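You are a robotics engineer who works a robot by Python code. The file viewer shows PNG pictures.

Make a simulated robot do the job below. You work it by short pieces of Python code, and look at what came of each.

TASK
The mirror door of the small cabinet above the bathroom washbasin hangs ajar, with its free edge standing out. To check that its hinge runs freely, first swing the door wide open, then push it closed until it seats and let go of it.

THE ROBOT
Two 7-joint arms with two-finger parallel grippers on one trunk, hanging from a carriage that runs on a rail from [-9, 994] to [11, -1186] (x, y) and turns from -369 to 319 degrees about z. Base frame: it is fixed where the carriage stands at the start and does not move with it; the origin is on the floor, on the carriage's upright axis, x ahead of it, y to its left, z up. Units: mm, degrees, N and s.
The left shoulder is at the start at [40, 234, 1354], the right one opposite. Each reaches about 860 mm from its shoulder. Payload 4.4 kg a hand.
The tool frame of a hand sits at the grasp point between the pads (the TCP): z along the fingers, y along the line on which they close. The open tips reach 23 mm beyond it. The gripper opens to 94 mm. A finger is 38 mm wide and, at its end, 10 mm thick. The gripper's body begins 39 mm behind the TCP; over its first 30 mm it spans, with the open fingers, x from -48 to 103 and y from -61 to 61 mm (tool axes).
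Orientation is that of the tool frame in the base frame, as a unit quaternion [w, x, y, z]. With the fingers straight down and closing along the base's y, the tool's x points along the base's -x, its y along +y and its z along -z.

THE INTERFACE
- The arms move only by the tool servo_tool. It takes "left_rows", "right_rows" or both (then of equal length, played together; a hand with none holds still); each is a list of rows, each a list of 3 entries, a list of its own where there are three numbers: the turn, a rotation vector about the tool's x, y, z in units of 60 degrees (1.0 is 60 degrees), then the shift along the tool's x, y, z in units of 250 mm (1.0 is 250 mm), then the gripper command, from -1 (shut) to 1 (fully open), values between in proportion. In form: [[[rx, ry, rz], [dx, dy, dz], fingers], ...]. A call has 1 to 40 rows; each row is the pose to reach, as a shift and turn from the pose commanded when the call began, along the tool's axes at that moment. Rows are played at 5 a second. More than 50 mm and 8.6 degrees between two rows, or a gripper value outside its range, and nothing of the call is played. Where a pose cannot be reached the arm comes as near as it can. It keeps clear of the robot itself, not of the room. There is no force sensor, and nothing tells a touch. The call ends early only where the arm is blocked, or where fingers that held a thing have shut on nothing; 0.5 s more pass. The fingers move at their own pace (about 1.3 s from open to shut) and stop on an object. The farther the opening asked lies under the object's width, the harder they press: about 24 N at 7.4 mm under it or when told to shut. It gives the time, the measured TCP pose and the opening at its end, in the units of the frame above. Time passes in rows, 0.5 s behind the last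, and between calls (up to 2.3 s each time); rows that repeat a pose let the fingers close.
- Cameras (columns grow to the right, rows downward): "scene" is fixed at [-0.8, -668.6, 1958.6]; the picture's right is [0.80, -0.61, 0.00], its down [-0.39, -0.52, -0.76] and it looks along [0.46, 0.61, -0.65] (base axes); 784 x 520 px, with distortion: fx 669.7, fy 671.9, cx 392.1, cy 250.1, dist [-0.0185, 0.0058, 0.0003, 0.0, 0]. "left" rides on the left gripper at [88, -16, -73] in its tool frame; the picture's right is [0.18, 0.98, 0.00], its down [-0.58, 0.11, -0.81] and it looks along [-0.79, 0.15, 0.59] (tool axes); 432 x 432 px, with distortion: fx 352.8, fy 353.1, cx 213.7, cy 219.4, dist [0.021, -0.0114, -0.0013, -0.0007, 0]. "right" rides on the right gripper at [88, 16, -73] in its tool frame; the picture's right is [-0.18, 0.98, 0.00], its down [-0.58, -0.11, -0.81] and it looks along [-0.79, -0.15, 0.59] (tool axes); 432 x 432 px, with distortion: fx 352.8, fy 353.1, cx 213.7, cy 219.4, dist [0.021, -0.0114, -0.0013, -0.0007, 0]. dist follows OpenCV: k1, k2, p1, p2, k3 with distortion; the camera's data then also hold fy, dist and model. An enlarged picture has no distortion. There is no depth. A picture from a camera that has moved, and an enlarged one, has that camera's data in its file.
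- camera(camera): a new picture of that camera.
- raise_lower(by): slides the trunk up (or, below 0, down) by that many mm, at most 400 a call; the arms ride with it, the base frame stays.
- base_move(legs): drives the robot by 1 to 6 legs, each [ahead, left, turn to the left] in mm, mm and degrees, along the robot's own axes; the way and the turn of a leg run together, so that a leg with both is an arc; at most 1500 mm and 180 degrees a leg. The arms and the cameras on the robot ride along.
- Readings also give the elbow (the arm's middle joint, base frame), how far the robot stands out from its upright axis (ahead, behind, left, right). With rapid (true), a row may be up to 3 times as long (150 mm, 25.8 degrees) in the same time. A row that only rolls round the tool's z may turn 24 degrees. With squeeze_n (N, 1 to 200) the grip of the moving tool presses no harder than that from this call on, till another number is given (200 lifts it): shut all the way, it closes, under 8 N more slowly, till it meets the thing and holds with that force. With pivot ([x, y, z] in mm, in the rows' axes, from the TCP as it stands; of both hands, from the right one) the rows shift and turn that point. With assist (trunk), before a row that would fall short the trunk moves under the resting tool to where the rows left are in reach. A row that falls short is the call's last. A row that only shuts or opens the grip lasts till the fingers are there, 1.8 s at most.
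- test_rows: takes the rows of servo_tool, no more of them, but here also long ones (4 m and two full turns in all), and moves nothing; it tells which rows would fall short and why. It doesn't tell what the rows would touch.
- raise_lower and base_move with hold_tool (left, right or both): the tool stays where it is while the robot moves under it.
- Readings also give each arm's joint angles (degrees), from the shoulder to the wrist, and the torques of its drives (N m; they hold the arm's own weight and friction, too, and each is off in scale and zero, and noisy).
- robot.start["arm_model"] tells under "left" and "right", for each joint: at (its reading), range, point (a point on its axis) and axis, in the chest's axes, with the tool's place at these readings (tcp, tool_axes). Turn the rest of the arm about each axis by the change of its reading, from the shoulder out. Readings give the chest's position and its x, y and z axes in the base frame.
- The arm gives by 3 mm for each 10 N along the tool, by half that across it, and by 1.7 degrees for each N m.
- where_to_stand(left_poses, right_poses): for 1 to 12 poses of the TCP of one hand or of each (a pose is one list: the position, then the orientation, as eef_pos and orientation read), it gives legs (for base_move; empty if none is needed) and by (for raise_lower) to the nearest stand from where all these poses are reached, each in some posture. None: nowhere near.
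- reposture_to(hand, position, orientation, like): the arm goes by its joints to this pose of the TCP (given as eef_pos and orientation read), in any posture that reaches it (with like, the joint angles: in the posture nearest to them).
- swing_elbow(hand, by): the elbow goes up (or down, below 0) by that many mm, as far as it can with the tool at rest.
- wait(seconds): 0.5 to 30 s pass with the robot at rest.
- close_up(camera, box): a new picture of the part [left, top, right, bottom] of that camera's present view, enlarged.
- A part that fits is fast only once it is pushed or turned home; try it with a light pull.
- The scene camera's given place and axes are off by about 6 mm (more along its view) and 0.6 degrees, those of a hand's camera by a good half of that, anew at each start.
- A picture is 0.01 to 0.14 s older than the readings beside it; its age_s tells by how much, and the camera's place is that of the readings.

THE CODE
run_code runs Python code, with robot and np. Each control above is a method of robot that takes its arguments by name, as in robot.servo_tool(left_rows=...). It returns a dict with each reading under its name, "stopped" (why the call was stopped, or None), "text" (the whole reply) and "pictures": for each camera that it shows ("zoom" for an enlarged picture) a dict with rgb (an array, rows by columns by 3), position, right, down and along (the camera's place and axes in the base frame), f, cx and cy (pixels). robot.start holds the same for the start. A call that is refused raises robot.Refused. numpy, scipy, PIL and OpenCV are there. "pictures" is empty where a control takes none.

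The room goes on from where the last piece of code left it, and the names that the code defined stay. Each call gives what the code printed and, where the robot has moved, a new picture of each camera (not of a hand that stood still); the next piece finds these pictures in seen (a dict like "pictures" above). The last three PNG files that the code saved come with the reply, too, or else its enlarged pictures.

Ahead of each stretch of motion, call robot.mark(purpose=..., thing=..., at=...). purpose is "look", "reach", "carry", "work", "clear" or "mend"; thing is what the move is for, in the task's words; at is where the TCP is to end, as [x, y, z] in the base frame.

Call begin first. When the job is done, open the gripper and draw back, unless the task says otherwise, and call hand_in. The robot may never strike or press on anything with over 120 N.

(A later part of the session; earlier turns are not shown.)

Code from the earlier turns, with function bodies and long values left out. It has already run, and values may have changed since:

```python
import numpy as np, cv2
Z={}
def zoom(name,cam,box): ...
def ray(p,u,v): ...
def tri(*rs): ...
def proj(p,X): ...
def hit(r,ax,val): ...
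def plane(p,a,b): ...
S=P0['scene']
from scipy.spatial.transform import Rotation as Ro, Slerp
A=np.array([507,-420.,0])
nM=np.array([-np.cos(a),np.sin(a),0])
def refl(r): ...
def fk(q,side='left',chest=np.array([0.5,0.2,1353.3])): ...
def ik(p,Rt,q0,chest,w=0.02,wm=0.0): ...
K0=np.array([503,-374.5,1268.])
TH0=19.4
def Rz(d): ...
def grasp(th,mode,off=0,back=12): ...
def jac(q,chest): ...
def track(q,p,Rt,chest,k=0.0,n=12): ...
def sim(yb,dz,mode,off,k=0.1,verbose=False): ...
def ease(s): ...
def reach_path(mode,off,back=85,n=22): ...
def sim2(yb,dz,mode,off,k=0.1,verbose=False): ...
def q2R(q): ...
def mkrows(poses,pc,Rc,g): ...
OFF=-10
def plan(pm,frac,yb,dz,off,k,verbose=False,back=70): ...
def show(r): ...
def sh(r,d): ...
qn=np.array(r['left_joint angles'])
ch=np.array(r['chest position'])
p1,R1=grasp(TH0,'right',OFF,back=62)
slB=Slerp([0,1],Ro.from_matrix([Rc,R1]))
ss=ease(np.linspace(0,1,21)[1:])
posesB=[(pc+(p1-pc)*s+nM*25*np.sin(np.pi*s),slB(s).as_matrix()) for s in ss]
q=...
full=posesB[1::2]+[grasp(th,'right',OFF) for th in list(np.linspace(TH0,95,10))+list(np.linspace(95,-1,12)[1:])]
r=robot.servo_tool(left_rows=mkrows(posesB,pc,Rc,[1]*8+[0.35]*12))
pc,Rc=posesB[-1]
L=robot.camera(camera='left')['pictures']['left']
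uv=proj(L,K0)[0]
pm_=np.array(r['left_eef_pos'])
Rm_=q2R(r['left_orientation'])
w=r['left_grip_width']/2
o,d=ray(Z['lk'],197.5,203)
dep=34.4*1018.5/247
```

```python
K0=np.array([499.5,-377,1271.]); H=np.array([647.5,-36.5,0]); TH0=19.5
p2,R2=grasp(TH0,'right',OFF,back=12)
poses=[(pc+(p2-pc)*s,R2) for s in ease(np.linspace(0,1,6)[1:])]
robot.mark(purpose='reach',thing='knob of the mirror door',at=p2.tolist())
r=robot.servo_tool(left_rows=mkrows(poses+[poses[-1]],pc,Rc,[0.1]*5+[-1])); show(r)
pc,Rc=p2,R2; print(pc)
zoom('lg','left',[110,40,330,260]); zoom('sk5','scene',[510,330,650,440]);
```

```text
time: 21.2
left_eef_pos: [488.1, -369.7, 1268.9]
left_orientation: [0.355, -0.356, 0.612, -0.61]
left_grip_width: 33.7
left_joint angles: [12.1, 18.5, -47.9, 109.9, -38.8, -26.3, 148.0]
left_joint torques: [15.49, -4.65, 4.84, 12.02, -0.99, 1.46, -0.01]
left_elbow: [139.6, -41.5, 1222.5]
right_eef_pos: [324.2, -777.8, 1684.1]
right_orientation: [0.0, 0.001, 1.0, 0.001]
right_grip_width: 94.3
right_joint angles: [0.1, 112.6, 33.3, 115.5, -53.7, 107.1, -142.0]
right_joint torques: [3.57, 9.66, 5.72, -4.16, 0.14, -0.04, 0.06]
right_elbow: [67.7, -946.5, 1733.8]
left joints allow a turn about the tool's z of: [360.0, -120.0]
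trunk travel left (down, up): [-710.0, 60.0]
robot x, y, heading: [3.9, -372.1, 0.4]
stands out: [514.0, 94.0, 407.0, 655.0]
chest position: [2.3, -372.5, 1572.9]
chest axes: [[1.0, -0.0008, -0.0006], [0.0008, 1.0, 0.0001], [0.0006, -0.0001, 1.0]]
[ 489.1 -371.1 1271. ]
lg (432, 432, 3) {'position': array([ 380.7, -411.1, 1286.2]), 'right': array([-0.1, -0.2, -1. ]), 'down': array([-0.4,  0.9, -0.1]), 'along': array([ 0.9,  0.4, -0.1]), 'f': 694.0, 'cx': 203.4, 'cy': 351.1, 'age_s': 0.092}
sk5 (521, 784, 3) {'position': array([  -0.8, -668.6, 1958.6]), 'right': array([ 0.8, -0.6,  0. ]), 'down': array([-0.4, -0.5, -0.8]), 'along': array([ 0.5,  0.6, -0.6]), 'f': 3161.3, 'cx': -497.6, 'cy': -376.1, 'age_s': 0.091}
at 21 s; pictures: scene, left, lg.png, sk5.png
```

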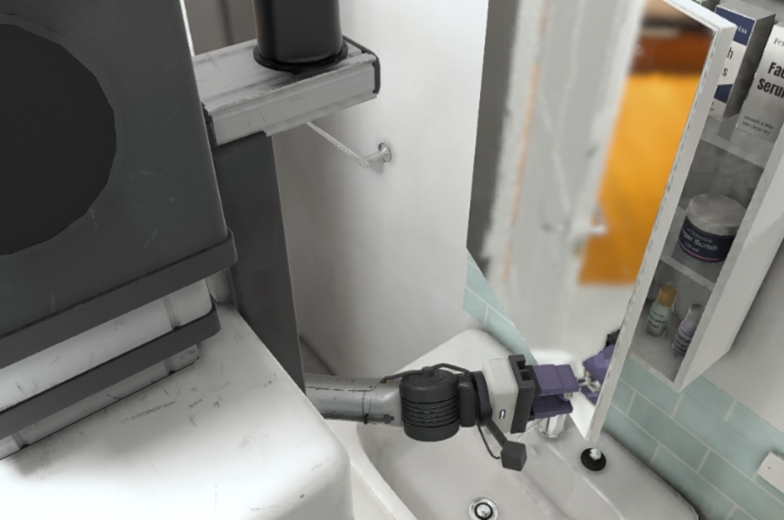

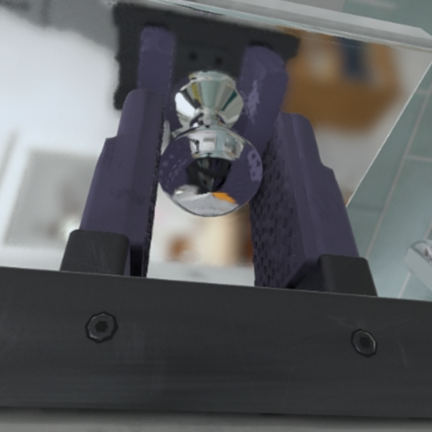

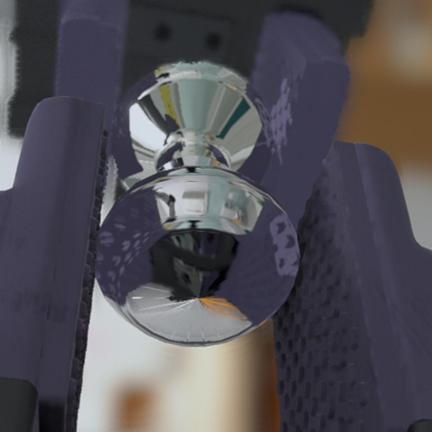

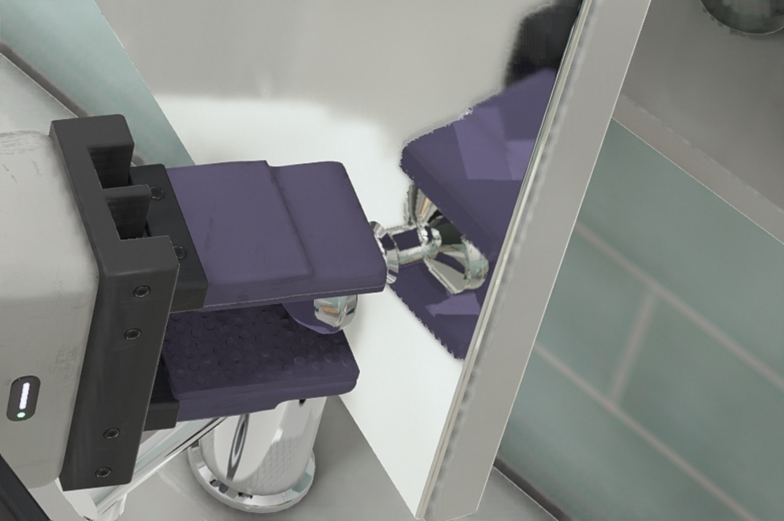

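```python
K0[2]=1268.8
def prof(n,ramp=5):
    v=np.array([min(1,(i+0.5)/ramp,(n-i-0.5)/ramp) for i in range(n)]); return np.cumsum(v)/v.sum()
THO=90
ths=TH0+(THO-TH0)*prof(24)
poses=[grasp(th,'right',OFF) for th in ths]
rows=mkrows(poses,pc,Rc,-1)
t=robot.test_rows(left_rows=rows)['text']; print(t)
if 'every row' in t:
    robot.mark(purpose='work',thing='mirror door: swing it wide open',at=poses[-1][0].tolist())
    r=robot.servo_tool(left_rows=rows); show(r); print(r['stopped'])
    pc,Rc=poses[-1]; print(pc, Ro.from_matrix(Rc.T@q2R(r['left_orientation'])).as_rotvec(degrees=True))
    zoom('lg2','left',[110,40,330,260]); zoom('so','scene',[300,130,784,450]);
```

```text
every row is in reach
time: 26.3
left_eef_pos: [274.7, 2.7, 1269.5]
left_orientation: [0.067, -0.066, -0.703, 0.705]
left_grip_width: 33.7
left_joint angles: [-11.9, 75.2, -26.4, 99.4, -19.8, 83.2, 145.9]
left_joint torques: [10.4, 16.22, 10.37, 1.67, 2.54, -1.01, 0.1]
left_elbow: [48.7, 217.4, 1462.3]
right_eef_pos: [323.7, -778.6, 1683.4]
right_orientation: [-0.001, 0.001, 1.0, 0.001]
right_grip_width: 94.3
right_joint angles: [0.1, 112.5, 33.2, 115.7, -53.8, 107.0, -141.9]
right_joint torques: [3.54, 9.42, 5.45, -3.64, 0.1, -0.07, 0.07]
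right_elbow: [68.7, -948.9, 1733.0]
left joints allow a turn about the tool's z of: [360.0, -30.0]
trunk travel left (down, up): [-710.0, 60.0]
robot x, y, heading: [3.9, -372.1, 0.4]
stands out: [376.0, 94.0, 664.0, 655.0]
chest position: [2.2, -371.9, 1573.3]
chest axes: [[1.0, -0.0007, -0.0015], [0.0007, 1.0, -0.0001], [0.0015, 0.0001, 1.0]]
None
[ 279.2    1.2 1268.8] [ 0.2  0.8 -0.1]
lg2 (432, 432, 3) {'position': array([ 203. ,   88.4, 1287. ]), 'right': array([-0.2,  0. , -1. ]), 'down': array([ 0.7,  0.7, -0.1]), 'along': array([ 0.7, -0.7, -0.1]), 'f': 694.0, 'cx': 203.4, 'cy': 351.1, 'age_s': 0.098}
so (521, 784, 3) {'position': array([  -0.8, -668.6, 1958.6]), 'right': array([ 0.8, -0.6,  0. ]), 'down': array([-0.4, -0.5, -0.8]), 'along': array([ 0.5,  0.6, -0.6]), 'f': 1078.5, 'cx': 148.5, 'cy': 195.8, 'age_s': 0.097}
at 26 s; pictures: scene, left, lg2.png, so.png
```

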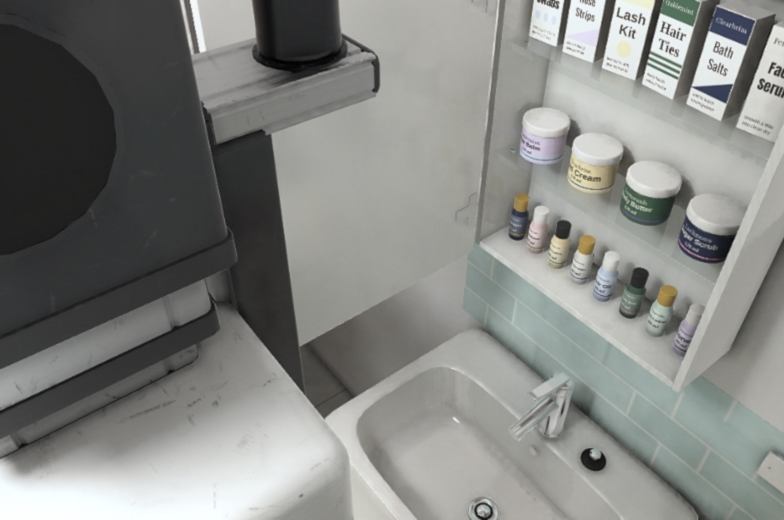

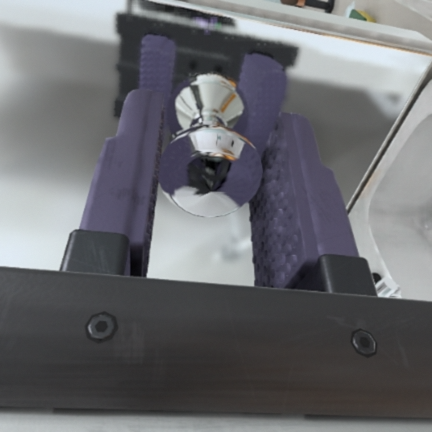

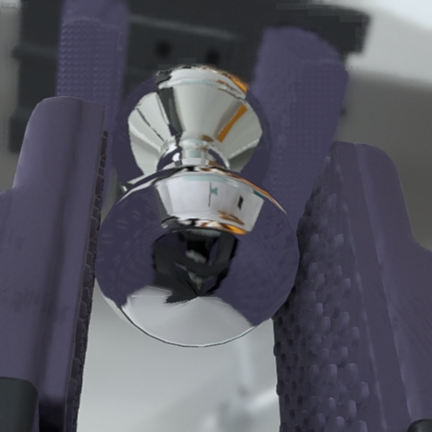

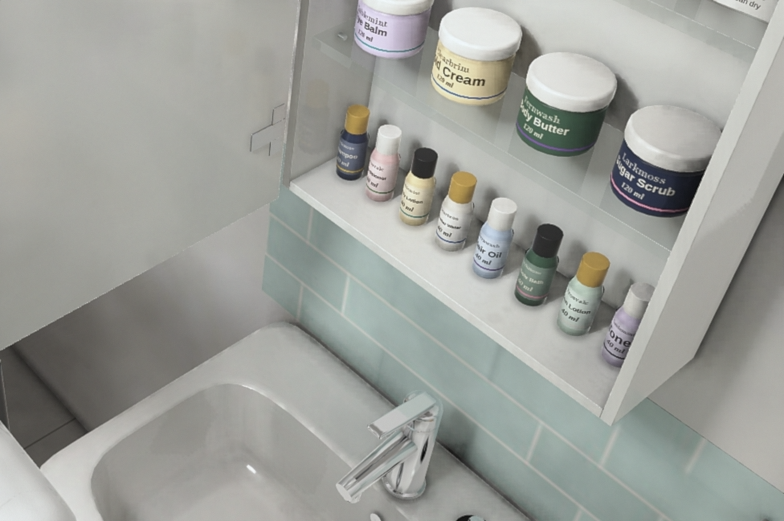

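```python
b=[hit(ray(Z['so'],*uv),2,1205) for uv in ((2,349),(278,199))]; print('door bottom',b); dd=b[0]-b[1]; thm=np.degrees(np.arctan2(-dd[0],-dd[1])); print('angle',thm)
c=[hit(ray(Z['so'],*uv),2,1205) for uv in ((289,189),(611,424))]; print('cab front',c); dd=c[1]-c[0]; print(np.degrees(np.arctan2(-dd[0],-dd[1])))
Ka=np.array([488.1,-369.7,1268.9])+q2R([0.355,-0.356,0.612,-0.61])@[0,0,12]
Kb=np.array(r['left_eef_pos'])+q2R(r['left_orientation'])@[0,0,12]
for th in (thm-0.5,thm,thm+0.5):
    M=Rz(-(th-TH0))[:2,:2]; print(th,np.linalg.solve(np.eye(2)-M,Kb[:2]-M@Ka[:2]))
zoom('hg','scene',[430,180,530,270]);
```

```text
door bottom [array([ 296.2,  -54.4, 1205. ]), array([ 644.2,  -50.8, 1205. ])]
angle 89.4072027542998
cab front [array([ 665.1,  -45.6, 1205. ]), array([ 670.2, -446.7, 1205. ])]
-0.7264178533314019
88.9072027542998 [650.1 -29.1]
89.4072027542998 [647.7 -30.6]
89.9072027542998 [645.3 -32.1]
hg (521, 784, 3) {'position': array([  -0.8, -668.6, 1958.6]), 'right': array([ 0.8, -0.6,  0. ]), 'down': array([-0.4, -0.5, -0.8]), 'along': array([ 0.5,  0.6, -0.6]), 'f': 3881.7, 'cx': -118.1, 'cy': 405.2, 'age_s': 0.097}
at 26 s; pictures: hg.png
```

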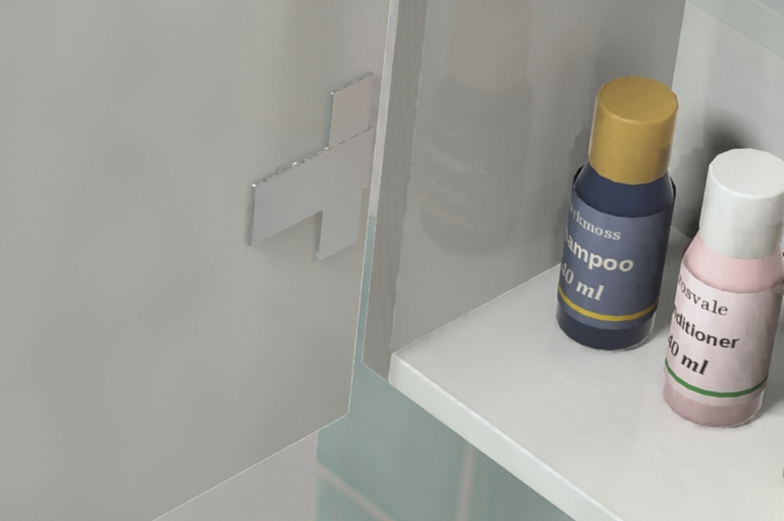

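```python
pold=pc.copy()
H=np.array([647,-33.5,0])
v=np.array([.1,.3,.5,.7,.9]+[1]*17+[.85,.7,.55,.42,.3,.22,.16,.12,.09,.05]); s=np.cumsum(v)/v.sum()
THC=-1.1
ths=THO+(THC-THO)*s
dlt=pold-grasp(THO,'right',OFF)[0]
poses=[(grasp(th,'right',OFF)[0]+dlt*max(0,1-(i+1)/4),grasp(th,'right',OFF)[1]) for i,th in enumerate(ths)]
rows=mkrows(poses,pc,Rc,-1)
t=robot.test_rows(left_rows=rows)['text']; print(t)
if 'every row' in t:
    robot.mark(purpose='work',thing='mirror door: push it closed until it seats',at=poses[-1][0].tolist())
    r=robot.servo_tool(left_rows=rows); show(r); print(r['stopped'])
    pc,Rc=poses[-1]; print(pc, Ro.from_matrix(Rc.T@q2R(r['left_orientation'])).as_rotvec(degrees=True))
    zoom('lg3','left',[110,0,370,260]); zoom('sc2','scene',[620,270,784,420]); zoom('sc3','scene',[700,160,784,260]);
```

```text
every row is in reach
time: 32.8
left_eef_pos: [614.2, -406.0, 1269.2]
left_orientation: [-0.457, 0.457, -0.539, 0.54]
left_grip_width: 33.7
left_joint angles: [18.4, -6.6, -32.6, 83.4, -60.4, -27.2, 152.3]
left_joint torques: [18.96, -5.98, 4.78, 9.42, -1.01, -0.33, 0.11]
left_elbow: [187.6, -198.4, 1228.3]
right_eef_pos: [323.9, -778.8, 1683.7]
right_orientation: [-0.001, 0.001, 1.0, 0.0]
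right_grip_width: 94.3
right_joint angles: [0.1, 112.5, 33.3, 115.6, -53.8, 107.0, -141.9]
right_joint torques: [3.1, 9.01, 5.53, -3.85, 0.09, -0.09, 0.08]
right_elbow: [71.4, -945.6, 1733.3]
left joints allow a turn about the tool's z of: [360.0, -10.0]
trunk travel left (down, up): [-710.0, 60.0]
robot x, y, heading: [3.9, -372.1, 0.4]
stands out: [637.0, 94.0, 298.0, 656.0]
chest position: [2.3, -372.5, 1575.2]
chest axes: [[1.0, -0.0007, -0.001], [0.0007, 1.0, -0.0005], [0.001, 0.0005, 1.0]]
None
[ 617.9 -405.1 1268.8] [ 0.1  0.6 -0.1]
lg3 (432, 432, 3) {'position': array([ 527.7, -479.9, 1286.5]), 'right': array([-0. , -0.2, -1. ]), 'down': array([-0.7,  0.7, -0.1]), 'along': array([ 0.7,  0.7, -0.1]), 'f': 587.6, 'cx': 172.2, 'cy': 363.0, 'age_s': 0.085}
sc2 (521, 784, 3) {'position': array([  -0.8, -668.6, 1958.6]), 'right': array([ 0.8, -0.6,  0. ]), 'down': array([-0.4, -0.5, -0.8]), 'along': array([ 0.5,  0.6, -0.6]), 'f': 2315.9, 'cx': -643.1, 'cy': -68.9, 'age_s': 0.083}
sc3 (521, 784, 3) {'position': array([  -0.8, -668.6, 1958.6]), 'right': array([ 0.8, -0.6,  0. ]), 'down': array([-0.4, -0.5, -0.8]), 'along': array([ 0.5,  0.6, -0.6]), 'f': 3475.9, 'cx': -1357.9, 'cy': 469.1, 'age_s': 0.083}
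at 33 s; pictures: scene, left, lg3.png, sc2.png, sc3.png
```

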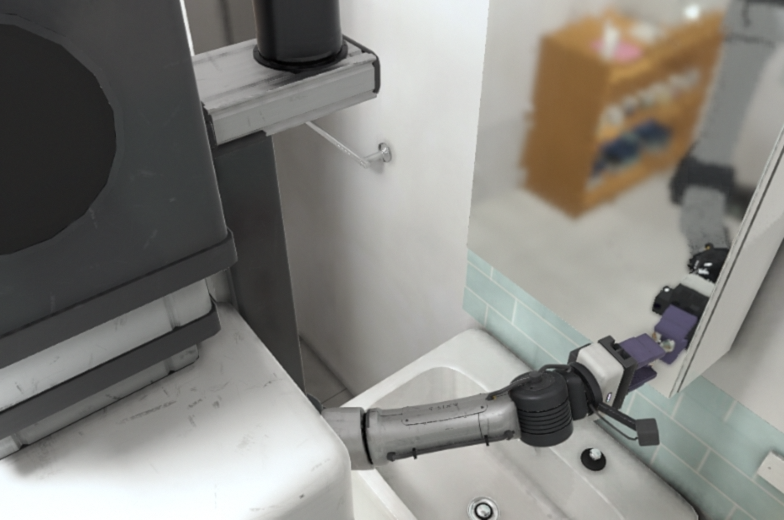

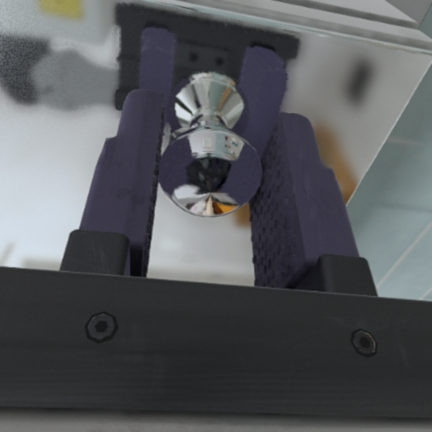

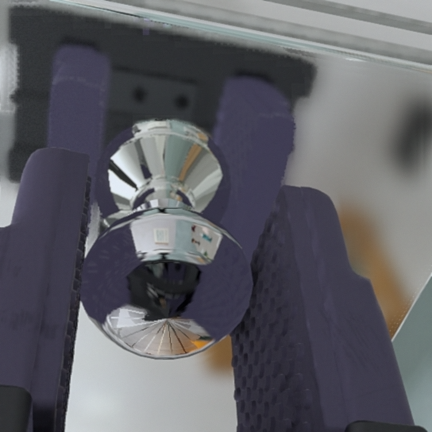

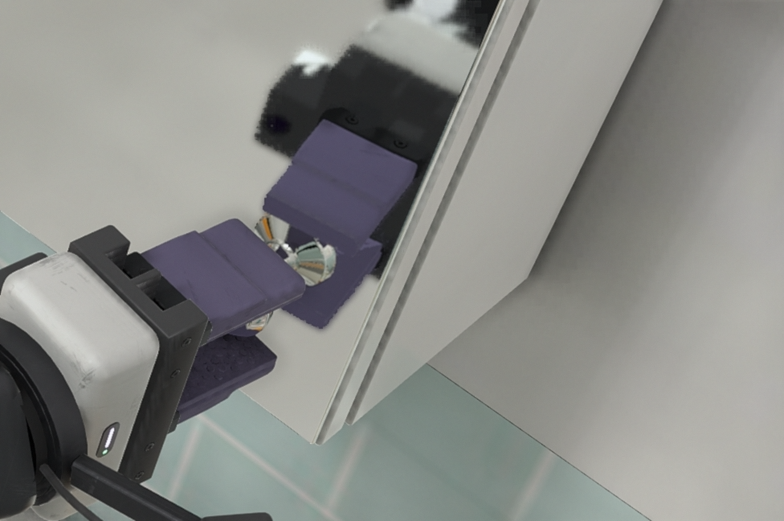

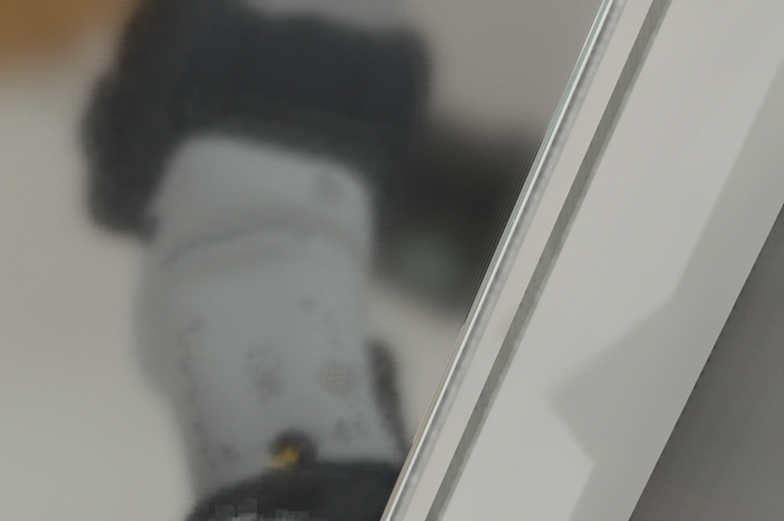

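```python
zoom('cc','scene',[655,365,700,400]); zoom('hc','scene',[450,230,495,265]); zoom('lc','left',[330,0,432,102])
print([hit(ray(Z['sc2'],*uv),2,1205) for uv in ((1,211),(314,443),(321,444),(343,427),(352,425))])
print('hg',[hit(ray(Z['hg'],*uv),2,1205) for uv in ((349,412),(363,363),(388,381))])
qs=[([5.3, 22.6, -45.8, 117.1, -41.1, -26.0, 148.3],[8.01, 0.44, 3.08, 7.74, -0.37, 0.36, 0.03]),([12.1, 18.5, -47.9, 109.9, -38.8, -26.3, 148.0],[15.49, -4.65, 4.84, 12.02, -0.99, 1.46, -0.01]),(r['left_joint angles'],r['left_joint torques'])]
for q,tq in qs:
    J=jac(np.array(q),ch)[3][:3]*180/np.pi/1000
    print(tq); print(np.array2string(J,precision=3))
```

```text
cc (521, 784, 3) {'position': array([  -0.8, -668.6, 1958.6]), 'right': array([ 0.8, -0.6,  0. ]), 'down': array([-0.4, -0.5, -0.8]), 'along': array([ 0.5,  0.6, -0.6]), 'f': 9909.5, 'cx': -3847.4, 'cy': -1699.3, 'age_s': 0.083}
hc (521, 784, 3) {'position': array([  -0.8, -668.6, 1958.6]), 'right': array([ 0.8, -0.6,  0. ]), 'down': array([-0.4, -0.5, -0.8]), 'along': array([ 0.5,  0.6, -0.6]), 'f': 9981.5, 'cx': -806.7, 'cy': 298.6, 'age_s': 0.083}
lc (432, 432, 3) {'position': array([ 527.7, -479.9, 1286.5]), 'right': array([-0. , -0.2, -1. ]), 'down': array([-0.7,  0.7, -0.1]), 'along': array([ 0.7,  0.7, -0.1]), 'f': 1503.5, 'cx': -492.0, 'cy': 926.2, 'age_s': 0.085}
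[array([ 647. , -285.3, 1205. ]), array([ 649.4, -444.5, 1205. ]), array([ 651.2, -446.4, 1205. ]), array([ 665.4, -446.7, 1205. ]), array([ 669.2, -448.3, 1205. ])]
hg [array([ 646. ,  -49.3, 1205. ]), array([ 664.9,  -34.9, 1205. ]), array([ 665.1,  -45.8, 1205. ])]
[8.01, 0.44, 3.08, 7.74, -0.37, 0.36, 0.03]
[[ 0.303  0.019  0.304 -0.139 -0.018 -0.068  0.   ]
 [ 0.     0.339  0.346 -0.084 -0.032 -0.12   0.   ]
 [ 0.404 -0.202  0.173  0.45  -0.06   0.085  0.   ]]
[15.49, -4.65, 4.84, 12.02, -0.99, 1.46, -0.01]
[[ 0.303  0.049  0.311 -0.149 -0.019 -0.068  0.   ]
 [ 0.     0.39   0.352 -0.095 -0.033 -0.12   0.   ]
 [ 0.444 -0.227  0.187  0.445 -0.061  0.086  0.   ]]
[18.96, -5.98, 4.78, 9.42, -1.01, -0.33, 0.11]
[[ 0.303  0.084  0.215 -0.049 -0.005 -0.024  0.   ]
 [ 0.     0.468  0.445 -0.012 -0.034 -0.141  0.   ]
 [ 0.572 -0.252  0.017  0.472 -0.066  0.075  0.   ]]
at 33 s; pictures: cc.png, hc.png, lc.png
```

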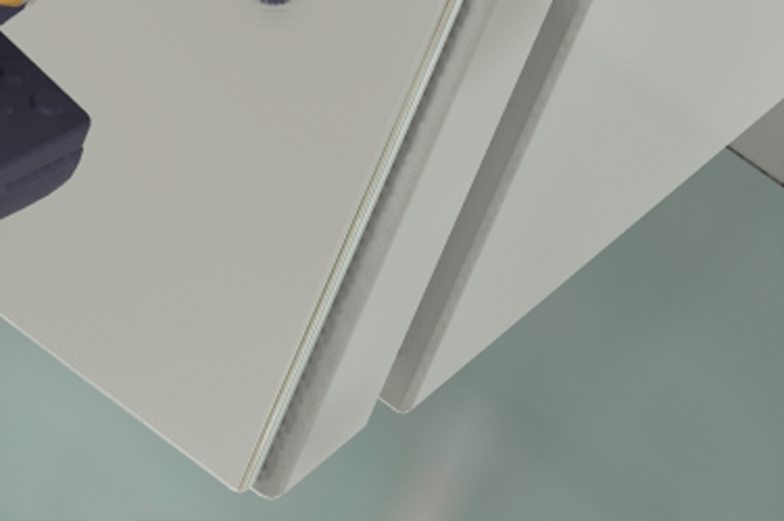

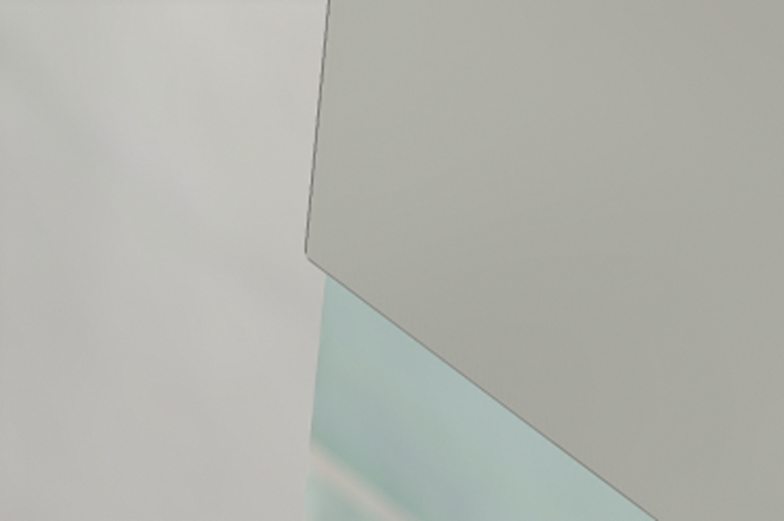

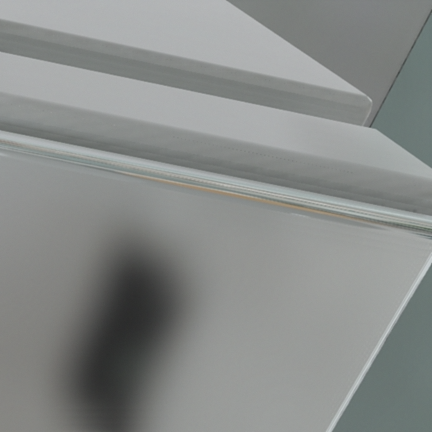

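```python
d0=hit(ray(Z['hc'],308,258),2,1205); d1=hit(ray(Z['cc'],239,490),2,1205)
c0=hit(ray(Z['hg'],363,363),2,1205); c1=hit(ray(Z['cc'],399,412),2,1205)
print(d0,d1,c0,c1)
ang=lambda a,b:np.degrees(np.arctan2(-(b-a)[0],-(b-a)[1]))
print('door',ang(d0,d1),'cab',ang(c0,c1),'offsets',c0[0]-d0[0],c1[0]-d1[0])
```

```text
[ 645.   -35.4 1205. ] [ 648.9 -443.9 1205. ] [ 664.9  -34.9 1205. ] [ 668.5 -447.5 1205. ]
door -0.5395119205181969 cab -0.49890784336363736 offsets 19.90085585084273 19.647728324763648
at 33 s; pictures: none, as the robot has not moved
```

```python
pe=pc-140*Rc[:,2]
poses=[(pc,Rc)]+[(pc+(pe-pc)*s,Rc) for s in ease(np.linspace(0,1,9)[1:])]
rows=mkrows(poses,pc,Rc,[0.1]+[1]*8)
t=robot.test_rows(left_rows=rows)['text']; print(t)
if 'every row' in t:
    robot.mark(purpose='clear',thing='mirror door',at=pe.tolist())
    r=robot.servo_tool(left_rows=rows); show(r); print(r['stopped'])
    zoom('cc2','scene',[655,365,700,400]);
```

```text
every row is in reach
time: 36.1
left_eef_pos: [480.2, -381.8, 1269.8]
left_orientation: [-0.459, 0.459, -0.537, 0.539]
left_grip_width: 94.3
left_joint angles: [0.0, -0.4, -37.9, 107.7, -61.4, -33.4, 146.4]
left_joint torques: [7.72, -6.58, -0.69, 7.71, -0.46, 0.51, 0.12]
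left_elbow: [70.1, -160.2, 1199.7]
right_eef_pos: [325.4, -777.5, 1685.2]
right_orientation: [0.0, 0.001, 1.0, 0.001]
right_grip_width: 94.3
right_joint angles: [0.1, 112.6, 33.3, 115.5, -53.7, 107.1, -142.0]
right_joint torques: [3.14, 9.61, 5.47, -3.75, 0.1, -0.04, 0.09]
right_elbow: [71.4, -945.6, 1733.3]
left joints allow a turn about the tool's z of: [360.0, -40.0]
trunk travel left (down, up): [-710.0, 60.0]
robot x, y, heading: [3.9, -372.1, 0.4]
stands out: [503.0, 94.0, 303.0, 655.0]
chest position: [3.9, -372.2, 1572.5]
chest axes: [[1.0, -0.0008, 0.0], [0.0008, 1.0, 0.0], [0.0, 0.0, 1.0]]
None
cc2 (521, 784, 3) {'position': array([  -0.8, -668.6, 1958.6]), 'right': array([ 0.8, -0.6,  0. ]), 'down': array([-0.4, -0.5, -0.8]), 'along': array([ 0.5,  0.6, -0.6]), 'f': 9909.5, 'cx': -3847.4, 'cy': -1699.3, 'age_s': 0.076}
at 36 s; pictures: scene, left, cc2.png
```

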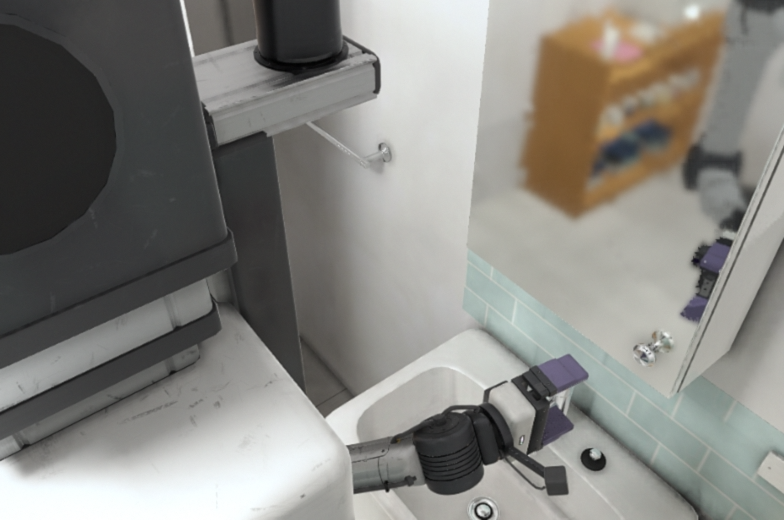

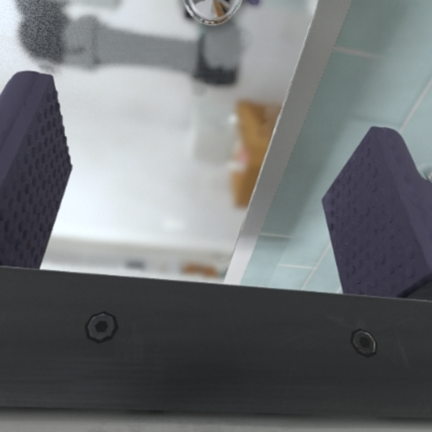

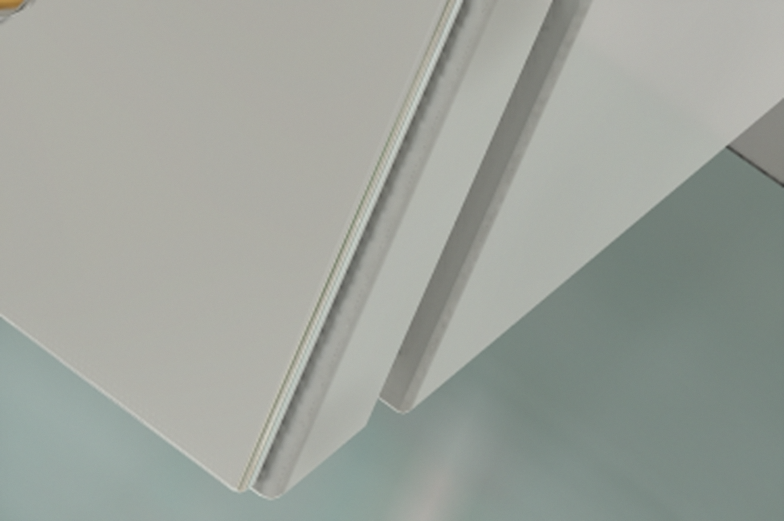

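Request:
hand_in()

```text
Handed in.
```

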